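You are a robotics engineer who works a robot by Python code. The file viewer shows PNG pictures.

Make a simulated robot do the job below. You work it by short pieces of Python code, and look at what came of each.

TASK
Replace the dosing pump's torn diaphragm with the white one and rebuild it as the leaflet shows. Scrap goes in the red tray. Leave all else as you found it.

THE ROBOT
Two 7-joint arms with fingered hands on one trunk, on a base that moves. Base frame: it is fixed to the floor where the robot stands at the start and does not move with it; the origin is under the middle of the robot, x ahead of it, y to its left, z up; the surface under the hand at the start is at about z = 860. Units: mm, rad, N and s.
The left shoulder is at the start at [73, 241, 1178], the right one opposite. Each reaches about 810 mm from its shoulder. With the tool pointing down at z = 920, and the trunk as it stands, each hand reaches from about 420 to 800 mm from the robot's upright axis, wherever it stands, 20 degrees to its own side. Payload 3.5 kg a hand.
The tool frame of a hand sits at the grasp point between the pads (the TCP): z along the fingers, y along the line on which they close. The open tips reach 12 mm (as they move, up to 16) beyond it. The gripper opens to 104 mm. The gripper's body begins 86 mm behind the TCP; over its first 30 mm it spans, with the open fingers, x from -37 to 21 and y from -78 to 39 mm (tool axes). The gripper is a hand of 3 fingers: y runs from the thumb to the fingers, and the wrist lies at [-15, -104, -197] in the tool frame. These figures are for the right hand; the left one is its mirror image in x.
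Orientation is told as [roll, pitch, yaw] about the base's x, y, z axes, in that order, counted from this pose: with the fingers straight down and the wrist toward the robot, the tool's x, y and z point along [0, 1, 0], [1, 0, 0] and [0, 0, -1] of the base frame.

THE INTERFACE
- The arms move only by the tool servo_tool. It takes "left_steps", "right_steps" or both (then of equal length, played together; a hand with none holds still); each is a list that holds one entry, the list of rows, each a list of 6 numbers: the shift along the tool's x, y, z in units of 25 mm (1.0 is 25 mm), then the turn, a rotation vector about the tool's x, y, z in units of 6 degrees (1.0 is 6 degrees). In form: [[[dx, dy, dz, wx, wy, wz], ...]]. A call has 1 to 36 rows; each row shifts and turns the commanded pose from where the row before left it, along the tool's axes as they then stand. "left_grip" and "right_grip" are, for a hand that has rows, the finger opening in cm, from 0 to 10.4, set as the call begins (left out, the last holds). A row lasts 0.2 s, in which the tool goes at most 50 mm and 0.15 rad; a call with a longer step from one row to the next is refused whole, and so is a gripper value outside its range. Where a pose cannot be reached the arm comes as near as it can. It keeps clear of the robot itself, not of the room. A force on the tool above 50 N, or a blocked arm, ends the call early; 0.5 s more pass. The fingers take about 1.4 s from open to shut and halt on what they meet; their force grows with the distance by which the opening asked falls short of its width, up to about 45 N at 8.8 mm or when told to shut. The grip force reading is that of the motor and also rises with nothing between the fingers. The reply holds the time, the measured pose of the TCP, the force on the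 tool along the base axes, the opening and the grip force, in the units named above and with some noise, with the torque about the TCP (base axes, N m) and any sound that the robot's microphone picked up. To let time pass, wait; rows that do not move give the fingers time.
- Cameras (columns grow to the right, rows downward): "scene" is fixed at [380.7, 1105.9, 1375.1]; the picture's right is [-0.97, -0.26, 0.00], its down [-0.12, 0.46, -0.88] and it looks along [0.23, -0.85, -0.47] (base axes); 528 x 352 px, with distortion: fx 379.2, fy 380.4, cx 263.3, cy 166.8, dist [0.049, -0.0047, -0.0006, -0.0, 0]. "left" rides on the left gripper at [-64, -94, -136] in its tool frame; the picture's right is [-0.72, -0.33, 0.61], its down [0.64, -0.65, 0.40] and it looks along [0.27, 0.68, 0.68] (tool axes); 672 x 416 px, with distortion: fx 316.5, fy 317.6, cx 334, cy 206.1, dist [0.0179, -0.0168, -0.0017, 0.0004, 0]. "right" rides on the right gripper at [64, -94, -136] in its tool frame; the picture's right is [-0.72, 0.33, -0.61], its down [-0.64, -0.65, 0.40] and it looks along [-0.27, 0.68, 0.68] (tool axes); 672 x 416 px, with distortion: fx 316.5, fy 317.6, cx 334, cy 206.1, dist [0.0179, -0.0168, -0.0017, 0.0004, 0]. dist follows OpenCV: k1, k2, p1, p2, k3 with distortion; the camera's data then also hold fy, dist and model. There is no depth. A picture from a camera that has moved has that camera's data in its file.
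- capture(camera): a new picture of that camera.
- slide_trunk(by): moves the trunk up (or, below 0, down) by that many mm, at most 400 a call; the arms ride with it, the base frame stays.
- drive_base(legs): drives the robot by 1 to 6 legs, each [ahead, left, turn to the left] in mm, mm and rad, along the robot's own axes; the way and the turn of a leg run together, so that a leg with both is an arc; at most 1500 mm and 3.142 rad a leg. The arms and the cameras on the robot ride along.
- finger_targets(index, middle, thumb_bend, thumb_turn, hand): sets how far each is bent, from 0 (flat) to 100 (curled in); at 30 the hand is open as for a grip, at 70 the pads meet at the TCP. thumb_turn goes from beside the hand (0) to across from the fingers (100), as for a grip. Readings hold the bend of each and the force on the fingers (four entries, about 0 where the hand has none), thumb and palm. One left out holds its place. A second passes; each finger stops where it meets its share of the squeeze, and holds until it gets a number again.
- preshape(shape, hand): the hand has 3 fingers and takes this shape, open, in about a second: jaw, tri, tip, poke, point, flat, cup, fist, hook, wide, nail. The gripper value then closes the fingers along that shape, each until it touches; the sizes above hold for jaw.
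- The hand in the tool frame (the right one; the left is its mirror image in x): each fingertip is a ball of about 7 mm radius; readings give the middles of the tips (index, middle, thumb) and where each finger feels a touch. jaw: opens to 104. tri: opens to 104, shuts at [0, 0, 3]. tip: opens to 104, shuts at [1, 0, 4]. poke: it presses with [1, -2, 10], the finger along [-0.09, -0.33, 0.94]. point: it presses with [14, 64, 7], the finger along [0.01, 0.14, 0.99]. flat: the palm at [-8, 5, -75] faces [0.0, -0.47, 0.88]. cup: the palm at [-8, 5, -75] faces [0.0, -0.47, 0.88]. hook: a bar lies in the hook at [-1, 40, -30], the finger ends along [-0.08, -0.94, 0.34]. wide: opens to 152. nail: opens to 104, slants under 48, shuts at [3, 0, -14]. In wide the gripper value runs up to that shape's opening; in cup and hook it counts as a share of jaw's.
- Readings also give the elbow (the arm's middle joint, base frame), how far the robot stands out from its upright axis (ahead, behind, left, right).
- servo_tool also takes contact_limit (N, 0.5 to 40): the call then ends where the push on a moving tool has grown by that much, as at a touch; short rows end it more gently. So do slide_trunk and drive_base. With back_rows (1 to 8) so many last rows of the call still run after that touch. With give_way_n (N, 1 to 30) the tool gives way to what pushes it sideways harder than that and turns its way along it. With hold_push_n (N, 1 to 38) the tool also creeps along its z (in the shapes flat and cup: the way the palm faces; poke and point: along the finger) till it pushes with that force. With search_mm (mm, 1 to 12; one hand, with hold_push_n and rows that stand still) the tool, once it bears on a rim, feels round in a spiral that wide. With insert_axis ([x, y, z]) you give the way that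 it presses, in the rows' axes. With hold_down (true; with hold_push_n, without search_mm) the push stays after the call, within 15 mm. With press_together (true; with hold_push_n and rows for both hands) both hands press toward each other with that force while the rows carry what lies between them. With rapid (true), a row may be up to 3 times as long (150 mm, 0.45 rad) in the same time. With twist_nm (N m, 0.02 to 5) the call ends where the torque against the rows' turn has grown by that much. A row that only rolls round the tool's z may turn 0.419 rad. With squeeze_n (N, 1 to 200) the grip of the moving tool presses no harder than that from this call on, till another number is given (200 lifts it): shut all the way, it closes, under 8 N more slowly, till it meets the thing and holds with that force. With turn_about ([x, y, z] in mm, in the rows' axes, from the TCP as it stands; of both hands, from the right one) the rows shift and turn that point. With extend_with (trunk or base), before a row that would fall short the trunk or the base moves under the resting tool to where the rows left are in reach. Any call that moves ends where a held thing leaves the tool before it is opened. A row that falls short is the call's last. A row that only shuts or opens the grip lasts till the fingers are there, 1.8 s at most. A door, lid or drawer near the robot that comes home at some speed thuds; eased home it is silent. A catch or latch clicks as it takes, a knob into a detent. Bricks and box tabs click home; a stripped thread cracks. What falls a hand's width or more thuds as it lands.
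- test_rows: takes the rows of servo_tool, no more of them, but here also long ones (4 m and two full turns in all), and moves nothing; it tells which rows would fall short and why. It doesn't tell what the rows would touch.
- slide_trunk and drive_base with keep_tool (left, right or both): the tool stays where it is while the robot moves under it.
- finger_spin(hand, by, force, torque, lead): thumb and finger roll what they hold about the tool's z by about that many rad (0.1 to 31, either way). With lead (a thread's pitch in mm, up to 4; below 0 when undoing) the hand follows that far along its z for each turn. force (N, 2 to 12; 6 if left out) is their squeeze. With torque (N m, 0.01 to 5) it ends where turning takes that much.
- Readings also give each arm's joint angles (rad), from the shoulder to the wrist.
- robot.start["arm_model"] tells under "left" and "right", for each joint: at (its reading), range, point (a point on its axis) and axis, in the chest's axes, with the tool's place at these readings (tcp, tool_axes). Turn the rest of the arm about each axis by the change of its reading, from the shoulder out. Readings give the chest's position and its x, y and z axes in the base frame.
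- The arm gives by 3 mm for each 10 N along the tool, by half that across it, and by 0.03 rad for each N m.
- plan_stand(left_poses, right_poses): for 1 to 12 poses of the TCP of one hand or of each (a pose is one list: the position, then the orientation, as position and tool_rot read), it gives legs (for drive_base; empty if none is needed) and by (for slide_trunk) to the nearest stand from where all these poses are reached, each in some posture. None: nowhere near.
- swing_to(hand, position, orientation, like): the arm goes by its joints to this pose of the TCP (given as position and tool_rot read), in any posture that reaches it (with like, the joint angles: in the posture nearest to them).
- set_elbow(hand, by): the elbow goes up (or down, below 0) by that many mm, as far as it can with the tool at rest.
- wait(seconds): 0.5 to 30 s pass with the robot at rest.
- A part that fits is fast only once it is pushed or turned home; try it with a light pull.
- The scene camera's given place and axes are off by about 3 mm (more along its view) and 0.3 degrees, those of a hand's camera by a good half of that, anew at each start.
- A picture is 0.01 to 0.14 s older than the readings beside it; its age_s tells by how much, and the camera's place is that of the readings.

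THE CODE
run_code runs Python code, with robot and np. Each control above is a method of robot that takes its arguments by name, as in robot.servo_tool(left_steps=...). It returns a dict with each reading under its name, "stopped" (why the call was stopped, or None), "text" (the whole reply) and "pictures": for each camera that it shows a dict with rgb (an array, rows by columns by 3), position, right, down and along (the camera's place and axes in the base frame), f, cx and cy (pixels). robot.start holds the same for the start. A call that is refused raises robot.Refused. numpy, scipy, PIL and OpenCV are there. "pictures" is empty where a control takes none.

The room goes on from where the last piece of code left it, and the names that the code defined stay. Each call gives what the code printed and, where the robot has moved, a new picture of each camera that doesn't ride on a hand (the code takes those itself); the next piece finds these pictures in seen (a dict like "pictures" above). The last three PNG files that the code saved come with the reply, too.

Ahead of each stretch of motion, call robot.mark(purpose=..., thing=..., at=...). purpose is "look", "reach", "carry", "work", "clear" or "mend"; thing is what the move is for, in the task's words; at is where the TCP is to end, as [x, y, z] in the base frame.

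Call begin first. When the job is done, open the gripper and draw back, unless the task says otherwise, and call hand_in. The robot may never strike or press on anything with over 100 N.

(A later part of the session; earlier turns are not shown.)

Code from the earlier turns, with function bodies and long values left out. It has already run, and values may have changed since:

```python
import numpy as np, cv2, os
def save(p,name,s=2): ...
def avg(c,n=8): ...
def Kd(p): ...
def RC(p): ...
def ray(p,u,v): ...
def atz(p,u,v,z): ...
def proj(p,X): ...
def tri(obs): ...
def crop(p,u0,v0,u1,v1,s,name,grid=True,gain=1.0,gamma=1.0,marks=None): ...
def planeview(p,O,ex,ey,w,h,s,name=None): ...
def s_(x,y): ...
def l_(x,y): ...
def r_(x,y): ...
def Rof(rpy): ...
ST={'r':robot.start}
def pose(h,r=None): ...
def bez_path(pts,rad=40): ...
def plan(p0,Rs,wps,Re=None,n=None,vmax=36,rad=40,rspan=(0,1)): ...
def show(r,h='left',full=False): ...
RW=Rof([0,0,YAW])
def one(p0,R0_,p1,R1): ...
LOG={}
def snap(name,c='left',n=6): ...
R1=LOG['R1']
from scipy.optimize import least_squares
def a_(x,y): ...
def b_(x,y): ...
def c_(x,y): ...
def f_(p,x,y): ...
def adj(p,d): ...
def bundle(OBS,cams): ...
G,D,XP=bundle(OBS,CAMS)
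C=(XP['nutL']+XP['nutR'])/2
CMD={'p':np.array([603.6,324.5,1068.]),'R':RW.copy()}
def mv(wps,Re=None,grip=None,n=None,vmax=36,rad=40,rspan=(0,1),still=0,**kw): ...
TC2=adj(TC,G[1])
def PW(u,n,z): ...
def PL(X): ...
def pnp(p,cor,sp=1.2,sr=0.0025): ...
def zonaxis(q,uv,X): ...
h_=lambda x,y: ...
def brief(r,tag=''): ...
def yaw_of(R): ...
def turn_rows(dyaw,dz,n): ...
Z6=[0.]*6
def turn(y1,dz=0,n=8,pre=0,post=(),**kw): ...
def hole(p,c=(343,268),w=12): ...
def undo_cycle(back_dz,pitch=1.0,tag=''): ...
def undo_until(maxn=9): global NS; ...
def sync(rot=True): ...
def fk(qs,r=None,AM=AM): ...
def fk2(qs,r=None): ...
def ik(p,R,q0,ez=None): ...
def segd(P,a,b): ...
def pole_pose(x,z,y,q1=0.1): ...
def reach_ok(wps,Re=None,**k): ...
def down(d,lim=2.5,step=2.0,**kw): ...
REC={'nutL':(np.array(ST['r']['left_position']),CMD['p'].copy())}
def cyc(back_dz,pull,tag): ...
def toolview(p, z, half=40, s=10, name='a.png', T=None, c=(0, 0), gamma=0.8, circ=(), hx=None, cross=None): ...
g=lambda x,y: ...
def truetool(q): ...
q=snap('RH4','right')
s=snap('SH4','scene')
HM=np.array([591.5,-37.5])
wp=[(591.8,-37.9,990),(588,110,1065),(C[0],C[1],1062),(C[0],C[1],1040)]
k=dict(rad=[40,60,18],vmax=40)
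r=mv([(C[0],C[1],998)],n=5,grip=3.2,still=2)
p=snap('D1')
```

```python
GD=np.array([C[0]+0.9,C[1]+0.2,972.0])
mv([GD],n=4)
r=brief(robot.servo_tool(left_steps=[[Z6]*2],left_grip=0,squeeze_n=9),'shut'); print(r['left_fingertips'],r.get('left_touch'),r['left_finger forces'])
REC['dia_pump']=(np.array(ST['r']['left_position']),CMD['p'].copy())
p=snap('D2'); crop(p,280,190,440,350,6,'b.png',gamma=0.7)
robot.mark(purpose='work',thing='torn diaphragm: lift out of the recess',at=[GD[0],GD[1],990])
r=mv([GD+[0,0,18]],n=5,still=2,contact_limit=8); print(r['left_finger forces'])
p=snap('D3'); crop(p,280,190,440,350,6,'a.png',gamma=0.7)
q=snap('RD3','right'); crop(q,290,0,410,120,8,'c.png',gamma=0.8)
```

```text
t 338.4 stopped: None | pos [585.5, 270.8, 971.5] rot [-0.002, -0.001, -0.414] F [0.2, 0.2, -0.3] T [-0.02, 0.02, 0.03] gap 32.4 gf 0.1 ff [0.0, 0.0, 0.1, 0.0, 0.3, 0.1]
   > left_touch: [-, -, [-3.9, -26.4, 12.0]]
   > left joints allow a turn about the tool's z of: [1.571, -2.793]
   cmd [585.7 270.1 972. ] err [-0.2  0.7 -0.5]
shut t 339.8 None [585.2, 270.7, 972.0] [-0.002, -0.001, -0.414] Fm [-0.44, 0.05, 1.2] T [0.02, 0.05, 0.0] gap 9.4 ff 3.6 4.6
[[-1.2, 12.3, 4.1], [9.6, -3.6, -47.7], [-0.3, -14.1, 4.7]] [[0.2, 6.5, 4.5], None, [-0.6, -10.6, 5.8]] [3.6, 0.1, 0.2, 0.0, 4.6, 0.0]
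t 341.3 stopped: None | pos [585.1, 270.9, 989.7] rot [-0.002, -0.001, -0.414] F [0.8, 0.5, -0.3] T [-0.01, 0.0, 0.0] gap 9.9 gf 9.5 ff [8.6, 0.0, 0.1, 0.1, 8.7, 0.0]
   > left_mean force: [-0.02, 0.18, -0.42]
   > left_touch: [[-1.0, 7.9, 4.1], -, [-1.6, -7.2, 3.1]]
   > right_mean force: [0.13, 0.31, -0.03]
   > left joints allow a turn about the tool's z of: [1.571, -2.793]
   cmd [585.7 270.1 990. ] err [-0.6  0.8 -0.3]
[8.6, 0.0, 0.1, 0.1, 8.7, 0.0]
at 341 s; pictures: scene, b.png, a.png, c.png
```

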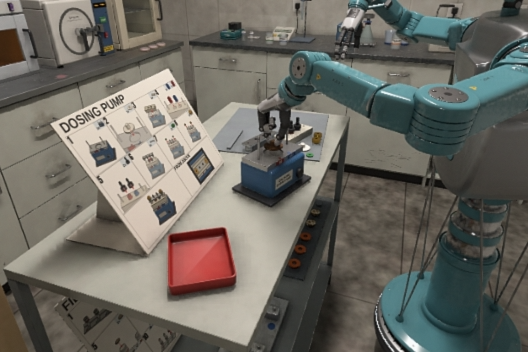

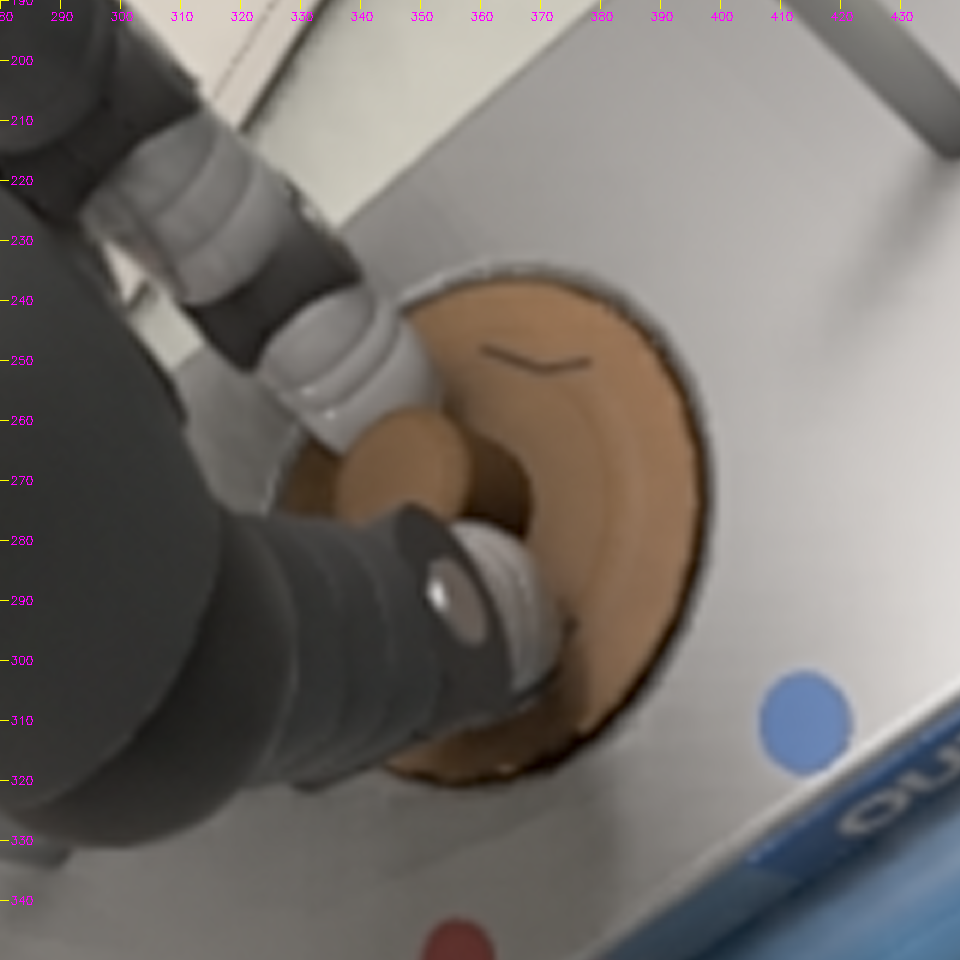

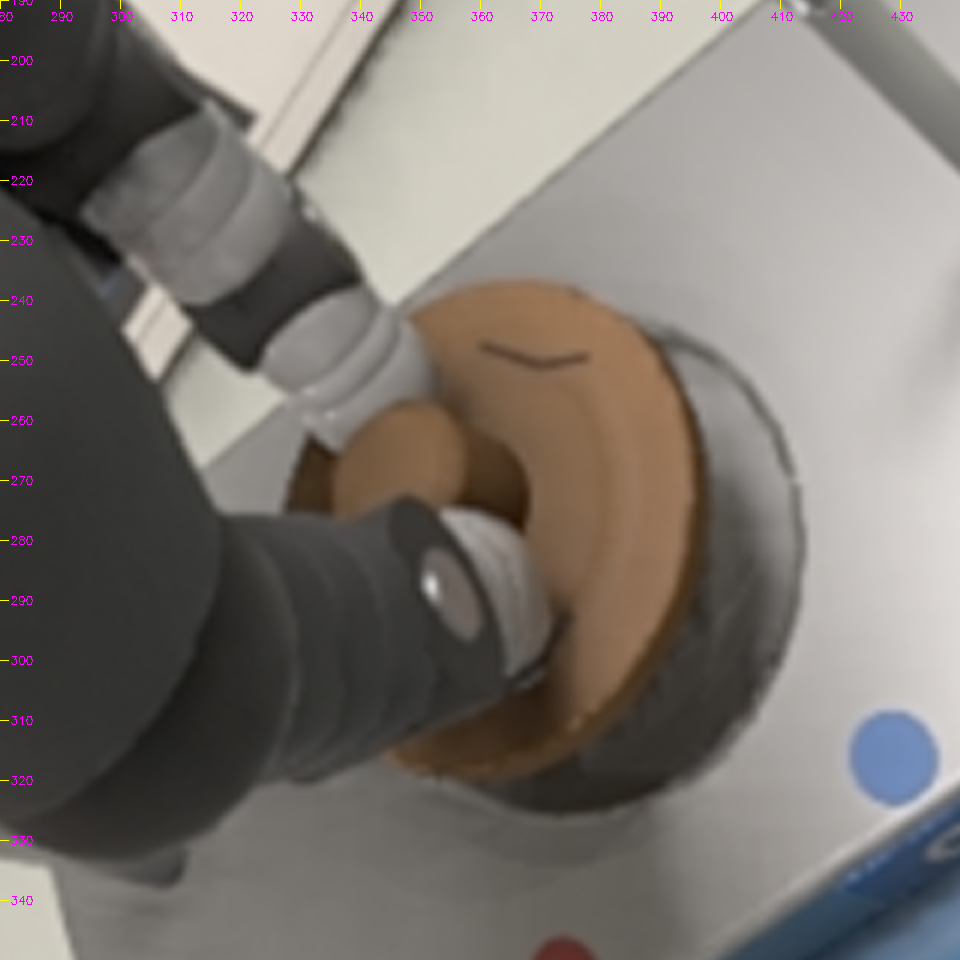

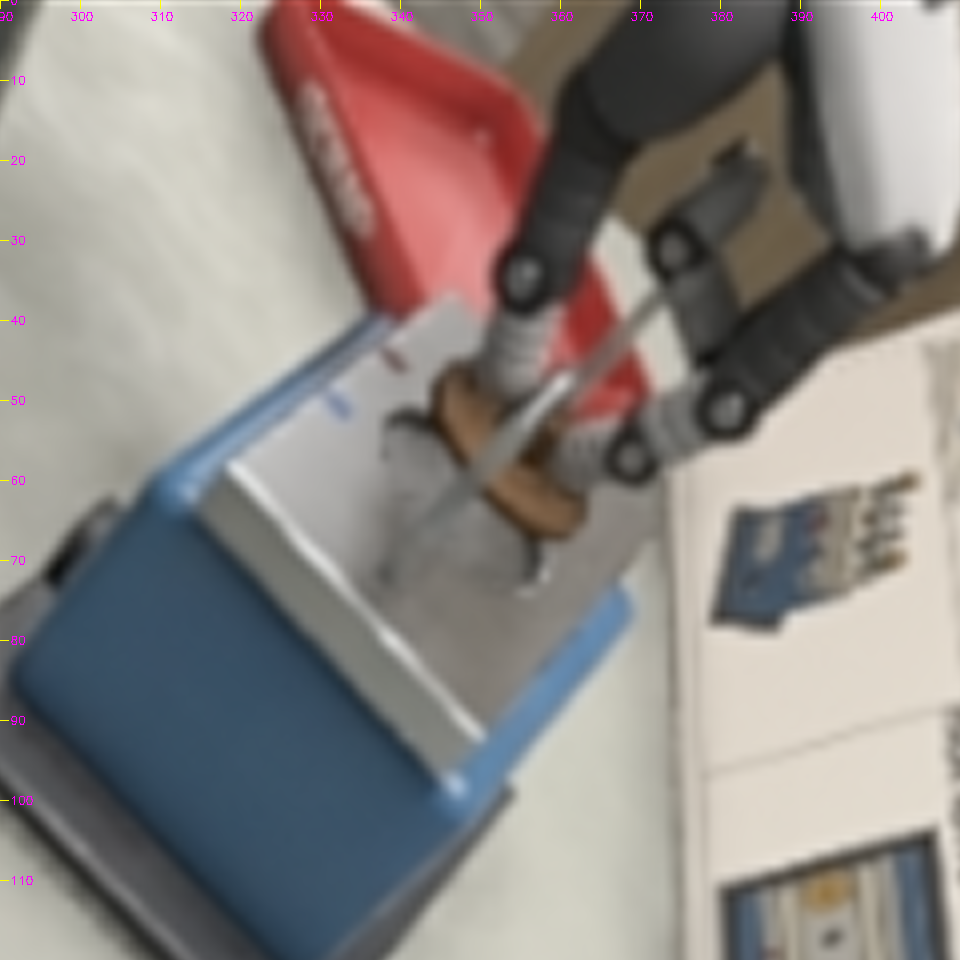

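```python
TR=np.array([632,588.]); RT=Rof([0,0,0.45])
robot.mark(purpose='carry',thing='torn diaphragm to the red tray',at=[*TR,879])
wp=[(GD[0],GD[1],1062),(628,480,1055),(*TR,970),(*TR,892)]
k=dict(rad=[26,70,45],vmax=38,rspan=(0.15,0.85))
assert reach_ok(wp,RT,**k)
r=mv(wp,RT,**k); print(r['left_joint angles'],r['left_elbow'])
p=snap('T1'); save(p,'b.png',2)
down(20,lim=2.5,step=2)
```

```text
t 345.5 stopped: None | pos [631.4, 588.6, 892.6] rot [0.0, 0.001, 0.453] F [0.4, 1.2, -0.4] T [-0.01, 0.02, -0.01] gap 9.5 gf 9.6 ff [8.0, 0.1, 0.1, 0.0, 8.3, 0.1]
   > left_touch: [[-1.6, 8.7, 5.2], -, [-0.8, -6.8, 3.1]]
   > left joints allow a turn about the tool's z of: [0.175, -0.873]
   cmd [632. 588. 892.] err [-0.6  0.6  0.6]
[1.41, 0.925, -1.276, 0.709, 1.239, -0.834, 0.297] [270.5, 463.4, 1124.3]
t 347.6 stopped: stopped in row 8 (left hand): the force on the tool changed by as much as was asked; the commanded pose now lies on the row's line, as far along as the tool got | pos [631.9, 589.1, 881.0] rot [-0.002, 0.001, 0.453] F [0.7, 0.8, 0.6] T [-0.02, -0.01, -0.06] gap 9.5 gf 9.1 ff [8.7, 0.0, 0.0, 0.0, 8.3, 0.1]
   > left_touch: [[-0.7, 7.9, 5.2], -, [-1.0, -8.3, 2.8]]
   > left joints allow a turn about the tool's z of: [0.175, -0.698]
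   > stopped in row 8 (left hand): the force on the tool changed by as much as was asked; the commanded pose now lies on the row's line, as far along as the tool got
at 348 s; pictures: scene, b.png
```

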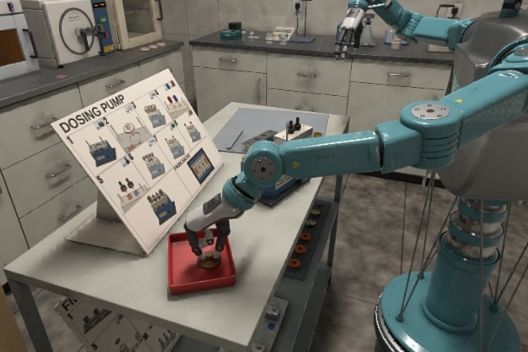

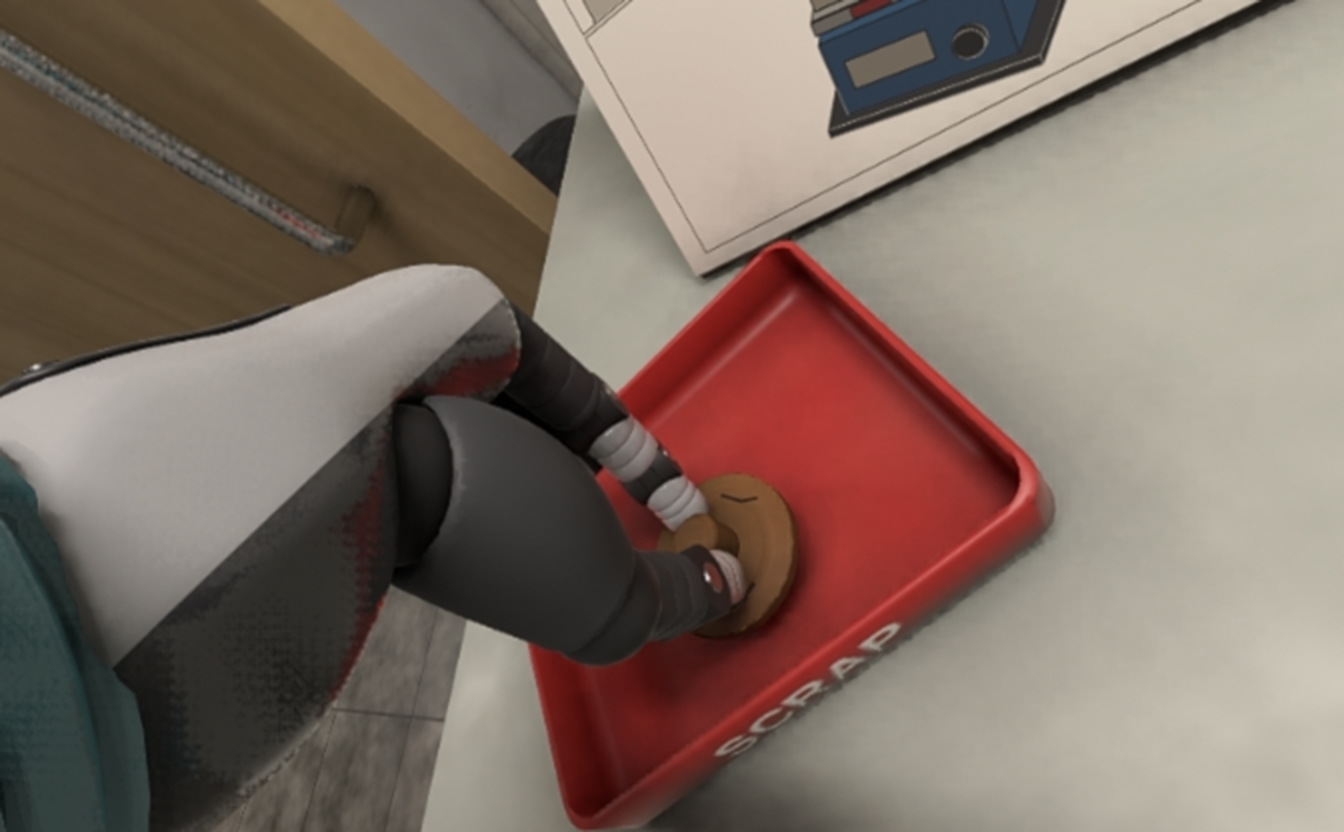

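```python
robot.mark(purpose='clear',thing='torn diaphragm in the red tray',at=[*TR,930])
r=brief(robot.servo_tool(left_steps=[[Z6]],left_grip=2.9),'open')
def A1(n): return adj(LOG[n],G[1])
XW,e=tri([(A1('M1'),534.8,270.8),(A1('N1'),407.3,169.8),(A1('W1'),574.3,145.8),(A1('H1'),637.8,81.3),(A1('B1'),636.3,95.3),(adj(R1,G[2]),295.5,170.5)]); print(XW,e)
CMD['p']=np.array([*TR,881.]); RD=Rof([0,0,0.2])
robot.mark(purpose='reach',thing='white diaphragm',at=[XW[0],XW[1],881])
wp=[(628,580,990),(560,420,1075),(530,130,1070),(XW[0],XW[1],980),(XW[0],XW[1],906)]
k=dict(rad=[60,80,80,40],vmax=44)
assert reach_ok(wp,RD,**k)
r=mv(wp,RD,still=2,**k); print(r['left_joint angles'],r['left_elbow'])
p=snap('D4'); save(p,'a.png',2)
toolview(p,r['left_position'][2]-869.5,40,10,'c.png',gamma=1.6,circ=[(0,0,24),(0,0,7.5)])
```

```text
open t 349.3 None [631.8, 589.1, 880.7] [0.0, 0.001, 0.453] Fm [0.06, -0.09, 0.76] T [0.0, 0.02, 0.03] gap 29.0 ff 0.3 0.0
[546.8213  31.5485 881.1146] [array([-0.5, -0. ]), array([-0.1, -0.4]), array([-0.3,  0.5]), array([0.9, 2.9]), array([ 2.3, -1.8]), array([1.2, 0.6])]
t 355.1 stopped: None | pos [546.5, 31.3, 905.0] rot [0.0, -0.003, 0.205] F [1.3, 0.0, -0.7] T [-0.01, -0.03, 0.0] gap 27.7 gf 0.0 ff [0.0, 0.0, 0.0, 0.1, 0.0, 0.1]
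   > left_mean force: [0.01, -0.14, 0.19]
   > right_mean force: [0.22, -0.27, -0.2]
   > left joints allow a turn about the tool's z of: [2.443, -1.571]
   cmd [546.8  31.5 906. ] err [-0.3 -0.2 -1. ]
[1.492, 0.272, -1.545, 1.665, 0.703, -1.576, 1.599] [363.9, 292.1, 1113.3]
at 355 s; pictures: scene, a.png, c.png
```

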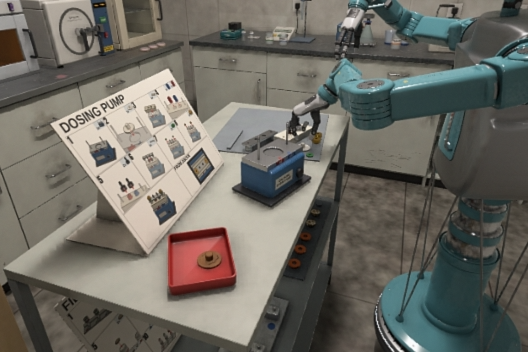

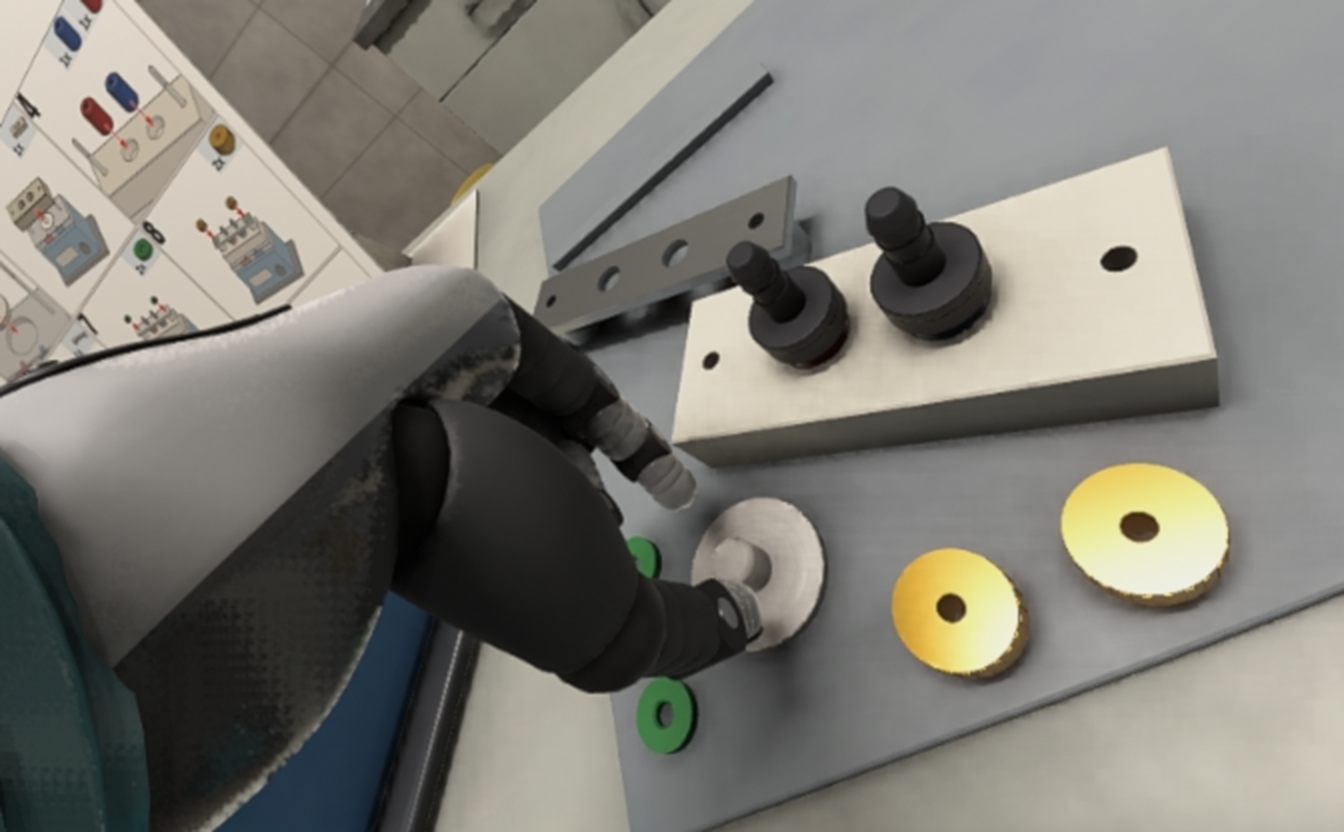

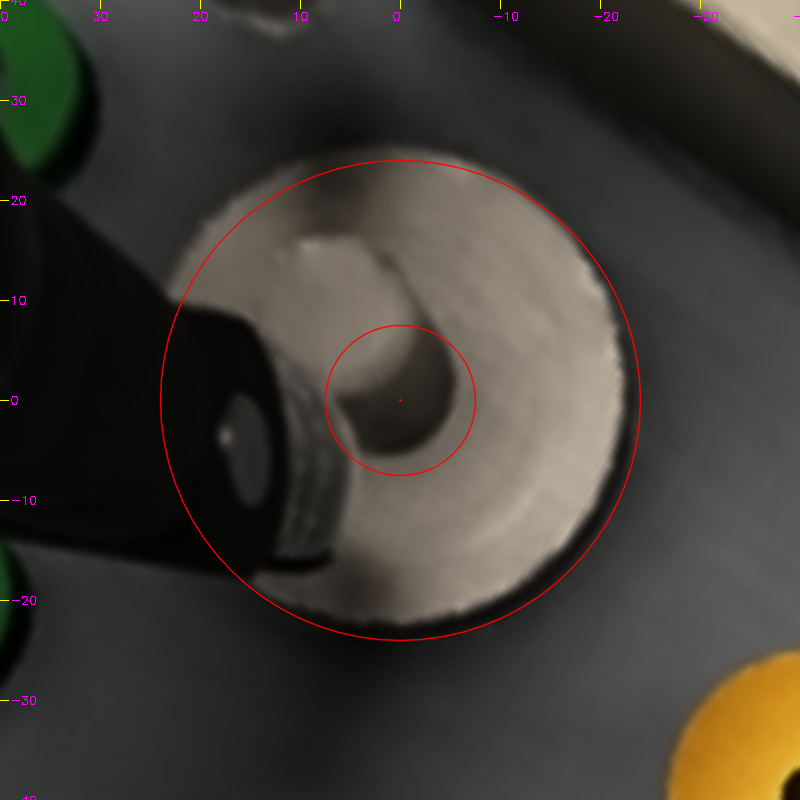

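```python
GW=np.array([XW[0]+0.9,XW[1]+1.8,881.8])
mv([GW+[0,0,10],GW],n=4,rad=6)
r=brief(robot.servo_tool(left_steps=[[Z6]*3],left_grip=0,squeeze_n=9),'shut'); print(r['left_fingertips'],r.get('left_touch'),r['left_finger forces'])
p=snap('D5'); crop(p,280,190,440,350,6,'b.png',gamma=1)
robot.mark(purpose='carry',thing='white diaphragm into the recess of the pump',at=[GD[0],GD[1],972])
wp=[(GW[0],GW[1],975),(565,120,1070),(GD[0],GD[1],1066),(GD[0],GD[1],986)]
k=dict(rad=[45,55,28],vmax=36,rspan=(0.15,0.75))
if r['left_finger forces'][0]>2 and reach_ok(wp,RW,**k):
    r=mv(wp,RW,still=2,**k); print(r['left_joint angles'],r['left_elbow'])
    p=snap('D6'); crop(p,280,190,440,350,6,'a.png',gamma=1)
    q=snap('RD6','right'); crop(q,290,0,410,120,8,'c.png',gamma=0.8)
```

```text
t 356.3 stopped: None | pos [545.6, 32.5, 882.5] rot [0.0, -0.003, 0.205] F [1.1, 0.3, 1.3] T [-0.02, -0.01, -0.02] gap 27.7 gf 0.2 ff [0.9, 0.0, 0.1, 0.1, 0.1, 0.1]
   > left_touch: [[-3.0, 23.9, 12.4], -, -]
   > left joints allow a turn about the tool's z of: [2.443, -1.571]
   cmd [547.7  33.3 881.8] err [-2.1 -0.8  0.7]
shut t 357.9 None [547.6, 32.9, 880.6] [0.0, -0.003, 0.205] Fm [-0.07, -0.42, 0.72] T [0.03, -0.01, -0.02] gap 18.8 ff 5.0 5.0
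[[-1.1, 12.6, 2.6], [7.8, -3.7, -55.9], [0.0, -11.9, 1.8]] [[-1.2, 8.5, 3.6], None, [0.0, -5.6, 1.9]] [5.0, 0.0, 0.0, 0.0, 5.0, 0.0]
t 362.2 stopped: None | pos [585.3, 268.9, 986.1] rot [0.003, 0.004, -0.416] F [-0.4, -1.2, 0.5] T [0.0, 0.01, 0.0] gap 17.2 gf 9.1 ff [6.5, 0.1, 0.0, 0.0, 6.5, 0.1]
   > left_mean force: [-0.12, -0.14, -0.12]
   > left_touch: [[-0.9, 9.1, 3.2], -, [-0.8, -6.3, 1.9]]
   > right_mean force: [0.23, -0.05, 0.0]
   > left joints allow a turn about the tool's z of: [1.571, -2.793]
   cmd [585.7 270.1 986. ] err [-0.4 -1.2  0.1]
[1.499, 0.972, -1.255, 1.667, 1.288, -1.094, 0.283] [262.8, 472.9, 1145.8]
at 362 s; pictures: scene, b.png, a.png, c.png
```

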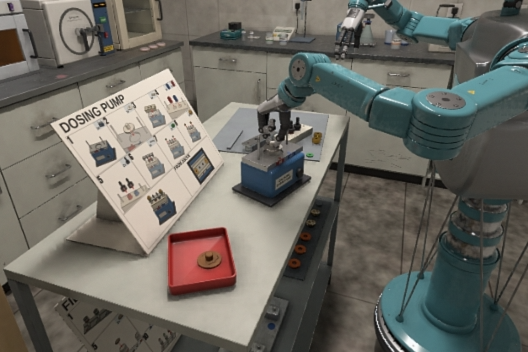

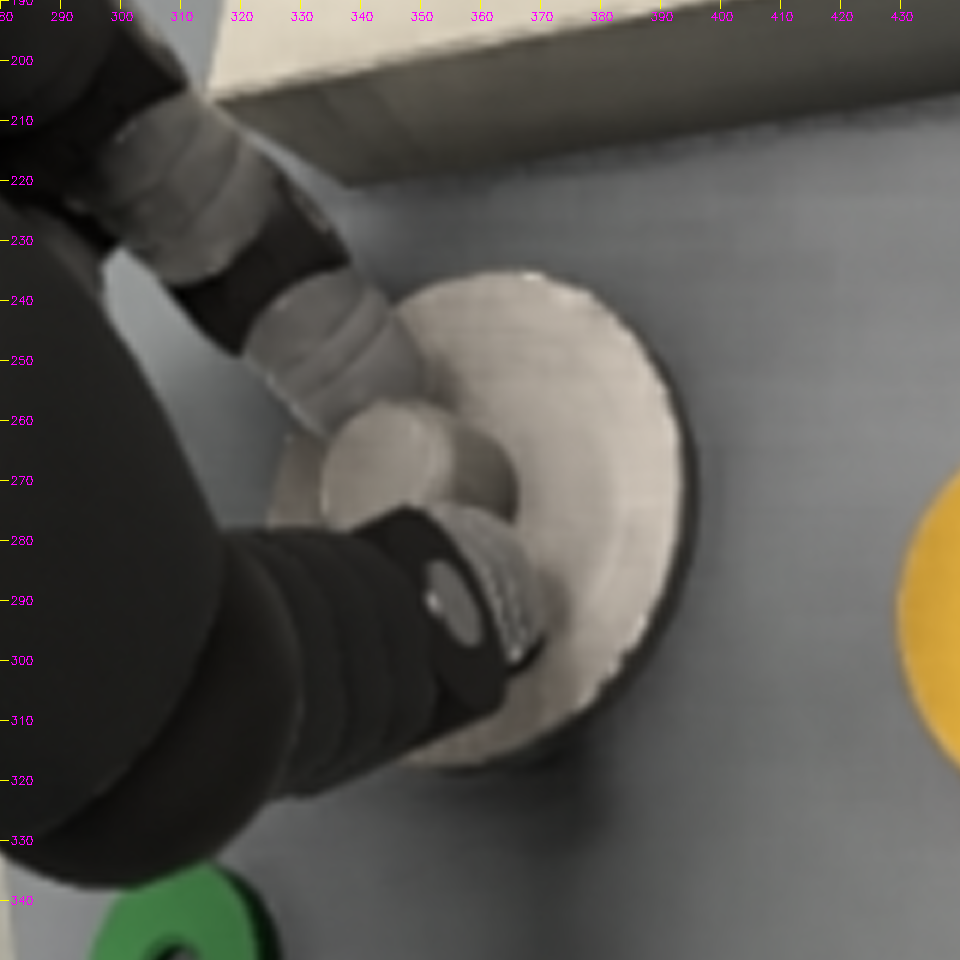

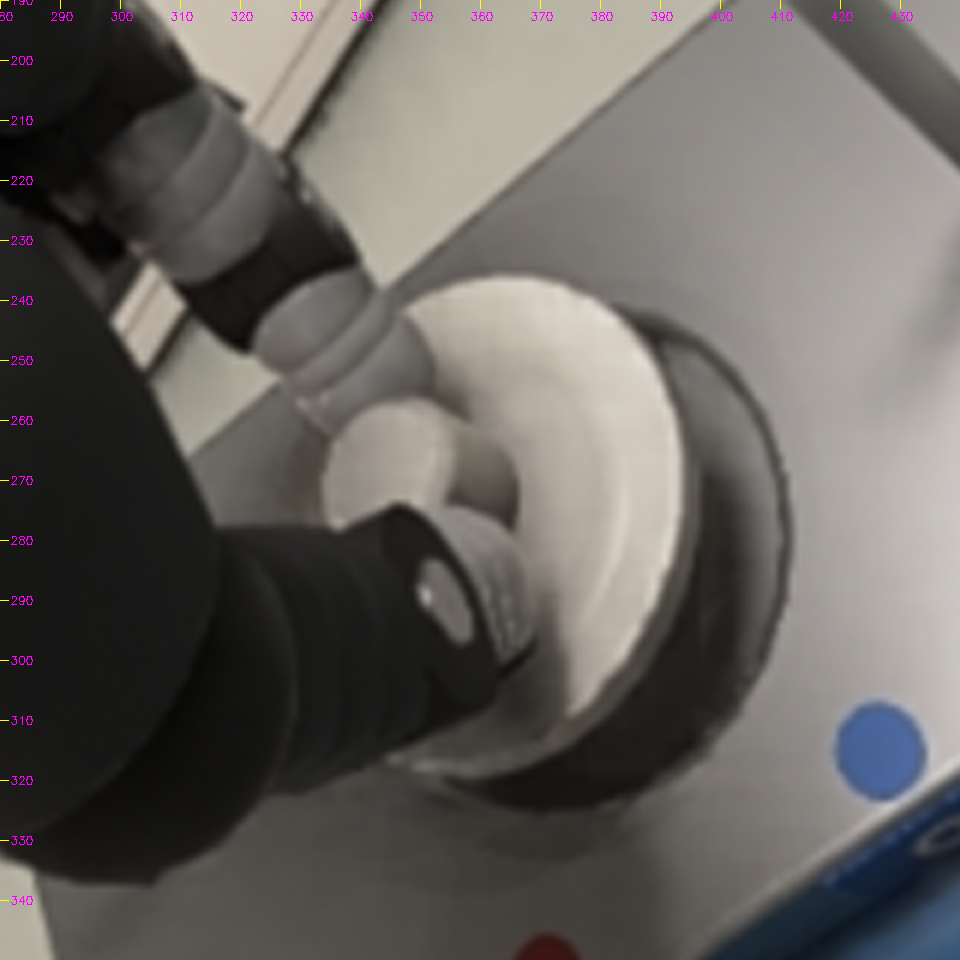

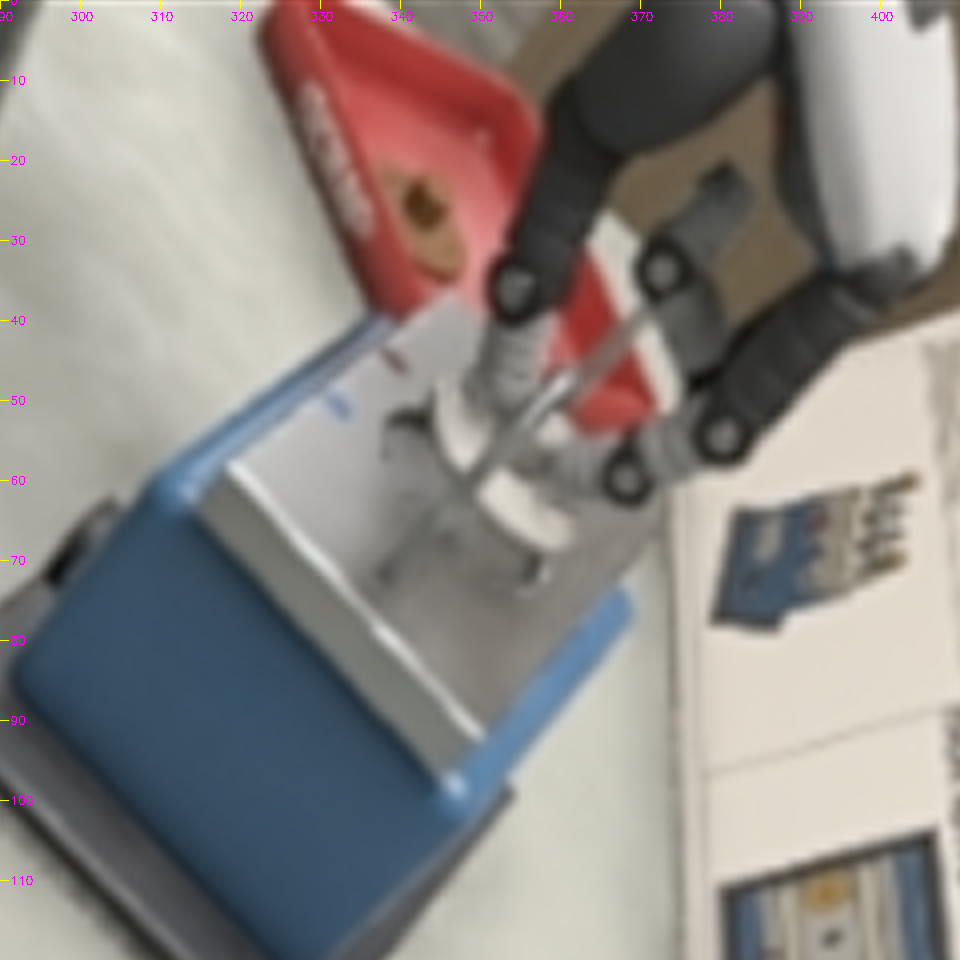

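```python
def circfit(pxs,z,r=None,T=None):
    T=T or TC2; P=np.array([atz(T,u,v,z)[:2] for u,v in pxs])
    s=least_squares(lambda x:np.linalg.norm(P-x[:2],axis=1)-(r or x[2])+0*x[2],np.r_[P.mean(0),r or 10]); return s.x.round(2),np.abs(s.fun).max().round(2)
g=lambda L:[(280+x/6,190+y/6) for x,y in L]
print('white',circfit(g([(405,313),(450,284),(510,274),(580,291),(640,349),(675,420),(684,485),(668,580),(625,662),(570,718)]),11))
print('recess',circfit(g([(640,312),(700,342),(760,410),(790,490),(792,545),(775,630),(720,730),(640,792),(545,810),(470,793)]),25.7))
print('old D2',circfit(g([(410,315),(460,287),(520,277),(590,293),(650,352),(688,430),(697,500),(680,595),(635,685),(570,748)]),11.6))
print('old D3',circfit(g([(410,318),(460,290),(525,280),(590,297),(650,352),(686,430),(694,490),(678,585),(632,672),(575,727)]),11.6))
print('recess D3',circfit(g([(660,328),(720,362),(775,430),(802,510),(803,560),(785,645),(730,740),(650,798),(560,815),(480,798)]),29.5))
toolview(LOG['D6'],11,36,10,'a.png',gamma=1,circ=[(0,0,24)])
toolview(LOG['D6'],25.7,36,10,'b.png',gamma=0.7,circ=[(0,0,25.5)])
```

```text
white (array([-0.83, -0.2 , 23.21]), np.float64(0.38))
recess (array([-1.91, -1.24, 24.93]), np.float64(0.2))
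old D2 (array([-0.47, -1.16, 24.06]), np.float64(0.34))
old D3 (array([-1.22, -0.89, 23.18]), np.float64(0.22))
recess D3 (array([-1.26, -0.86, 24.91]), np.float64(0.28))
at 362 s; pictures: a.png, b.png
```

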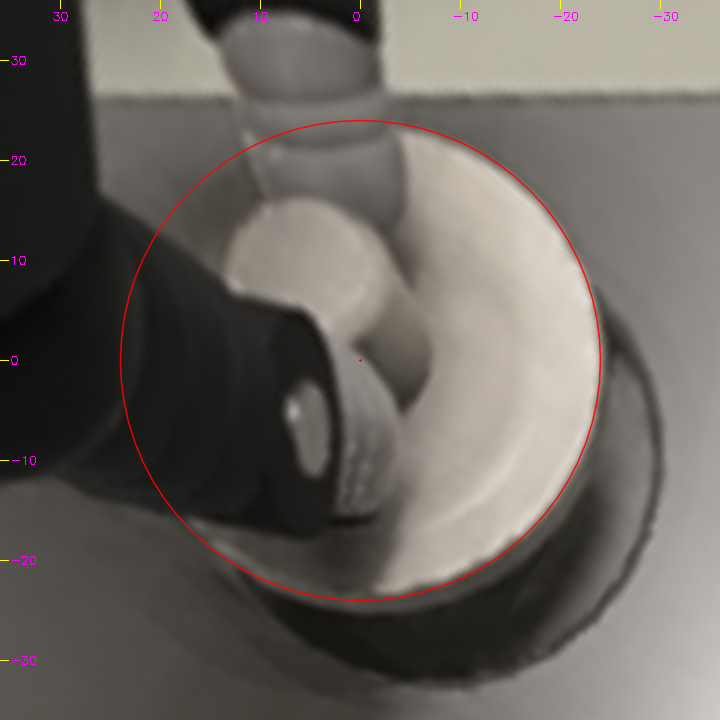

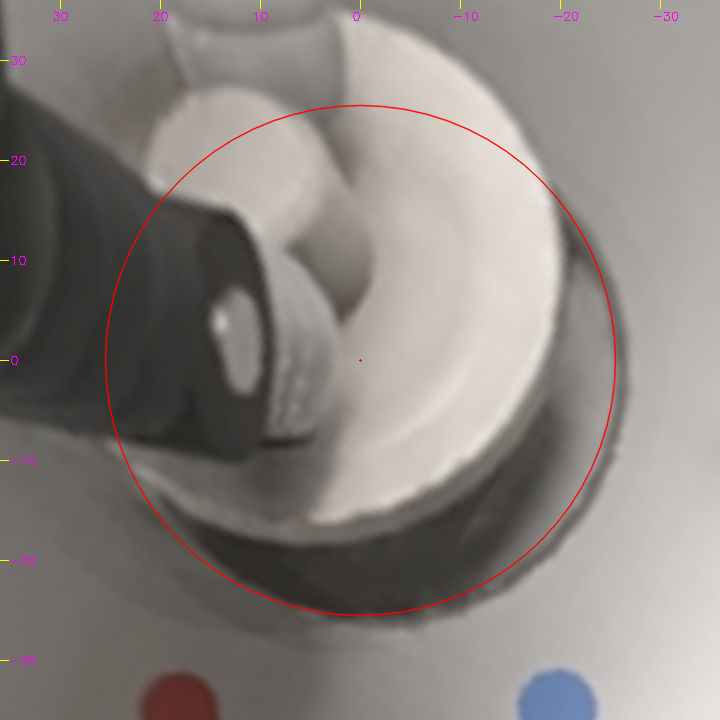

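```python
mv([(GD[0]-1.1,GD[1]-0.5,979)],n=3)
r=down(12,lim=3,step=1.2); print(r['left_finger forces'])
p=snap('D7'); crop(p,280,190,440,350,6,'a.png',gamma=1)
q=snap('RD7','right'); crop(q,290,0,410,120,8,'c.png',gamma=0.8)
```

```text
t 363.1 stopped: None | pos [585.5, 269.0, 979.8] rot [0.003, 0.004, -0.416] F [0.0, -0.4, -1.1] T [-0.04, 0.0, -0.01] gap 16.2 gf 9.0 ff [6.2, 0.0, 0.0, 0.0, 6.1, 0.0]
   > left_touch: [[-1.3, 7.4, 2.6], -, [-0.4, -6.6, 1.6]]
   > left joints allow a turn about the tool's z of: [1.571, -2.793]
   cmd [584.6 269.6 979. ] err [ 0.9 -0.6  0.8]
t 365.4 stopped: stopped in row 9 (left hand): the force on the tool changed by as much as was asked; the commanded pose now lies on the row's line, as far along as the tool got | pos [583.6, 270.0, 971.3] rot [0.003, 0.004, -0.416] F [-0.5, 0.9, 0.8] T [0.03, -0.02, 0.01] gap 16.9 gf 8.9 ff [7.0, 0.0, 0.0, 0.1, 7.0, 0.0]
   > left_touch: [[-0.2, 8.1, 3.2], -, [-0.7, -6.9, 2.0]]
   > left joints allow a turn about the tool's z of: [1.571, -2.793]
   > stopped in row 9 (left hand): the force on the tool changed by as much as was asked; the commanded pose now lies on the row's line, as far along as the tool got
[7.0, 0.0, 0.0, 0.1, 7.0, 0.0]
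at 365 s; pictures: scene, a.png, c.png
```

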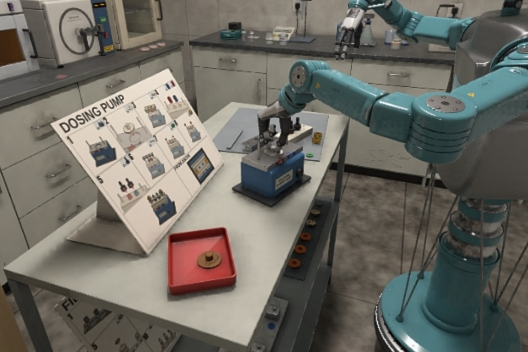

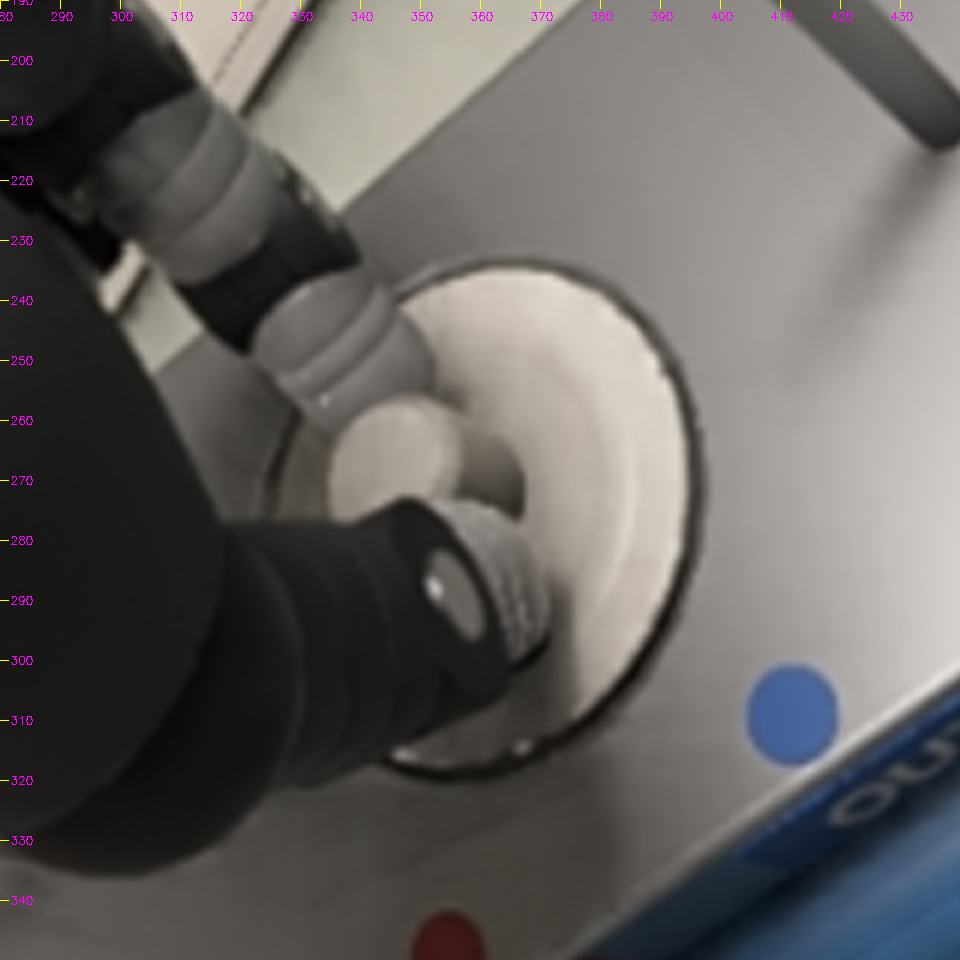

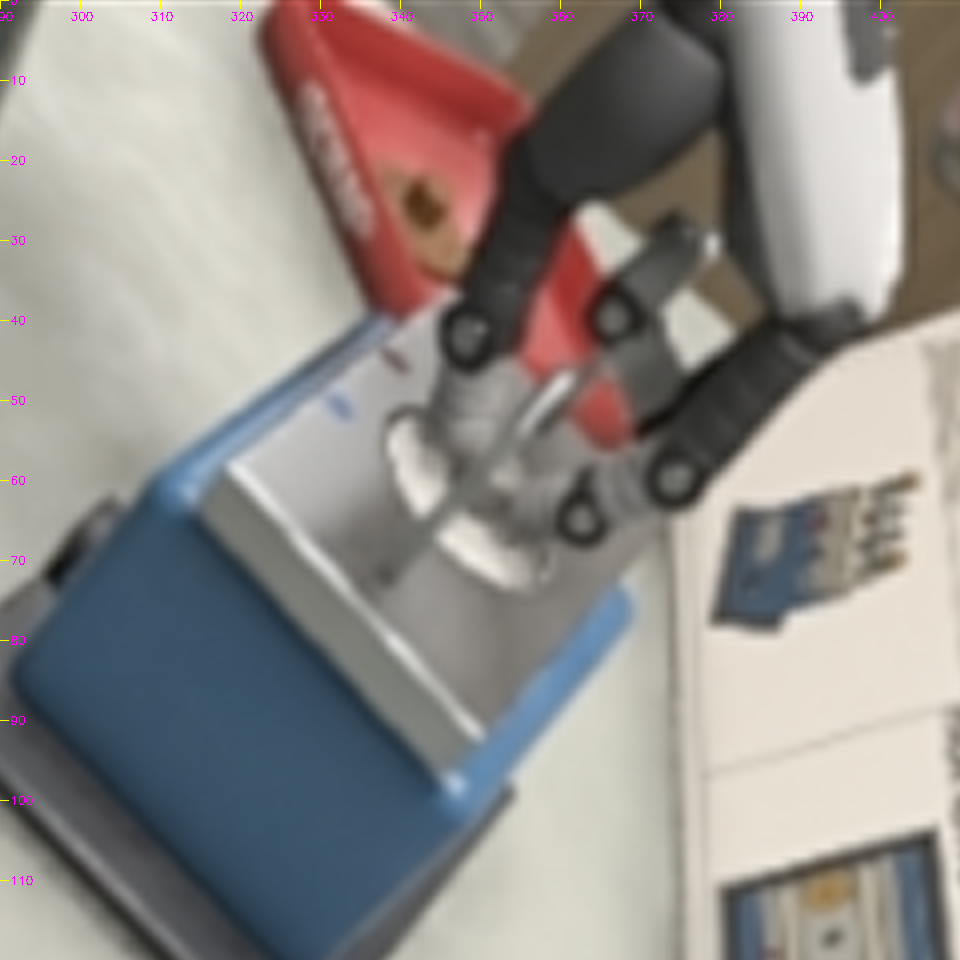

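```python
robot.mark(purpose='clear',thing='white diaphragm in its recess',at=[584.6,269.6,1045])
r=brief(robot.servo_tool(left_steps=[[Z6]],left_grip=3.2),'open')
CMD['p']=np.array([584.6,269.6,971.3])
r=mv([(584.8,269.6,1048)],n=7)
p=snap('D8'); toolview(p,r['left_position'][2]-960.4,40,10,'a.png',gamma=1.3,circ=[(0,0,24),(0,0,7.5)])
q=snap('RD8','right'); crop(q,310,30,380,100,12,'c.png',gamma=1.2)
s=snap('SD8','scene'); crop(s,240,125,310,175,14,'b.png',gamma=1.2)
```

```text
open t 367.0 None [583.5, 269.9, 971.3] [0.003, 0.004, -0.416] Fm [-0.12, -0.05, 0.48] T [0.02, -0.01, -0.05] gap 32.7 ff 0.7 0.1
t 368.8 stopped: None | pos [582.9, 269.9, 1048.4] rot [0.003, 0.004, -0.416] F [-0.4, 0.4, -0.2] T [-0.04, 0.01, -0.03] gap 33.4 gf 0.1 ff [0.0, 0.0, 0.0, 0.1, 0.1, 0.1]
   > left joints allow a turn about the tool's z of: [1.571, -2.618]
   cmd [ 584.8  269.6 1048. ] err [-1.9  0.3  0.4]
at 369 s; pictures: scene, a.png, c.png, b.png
```

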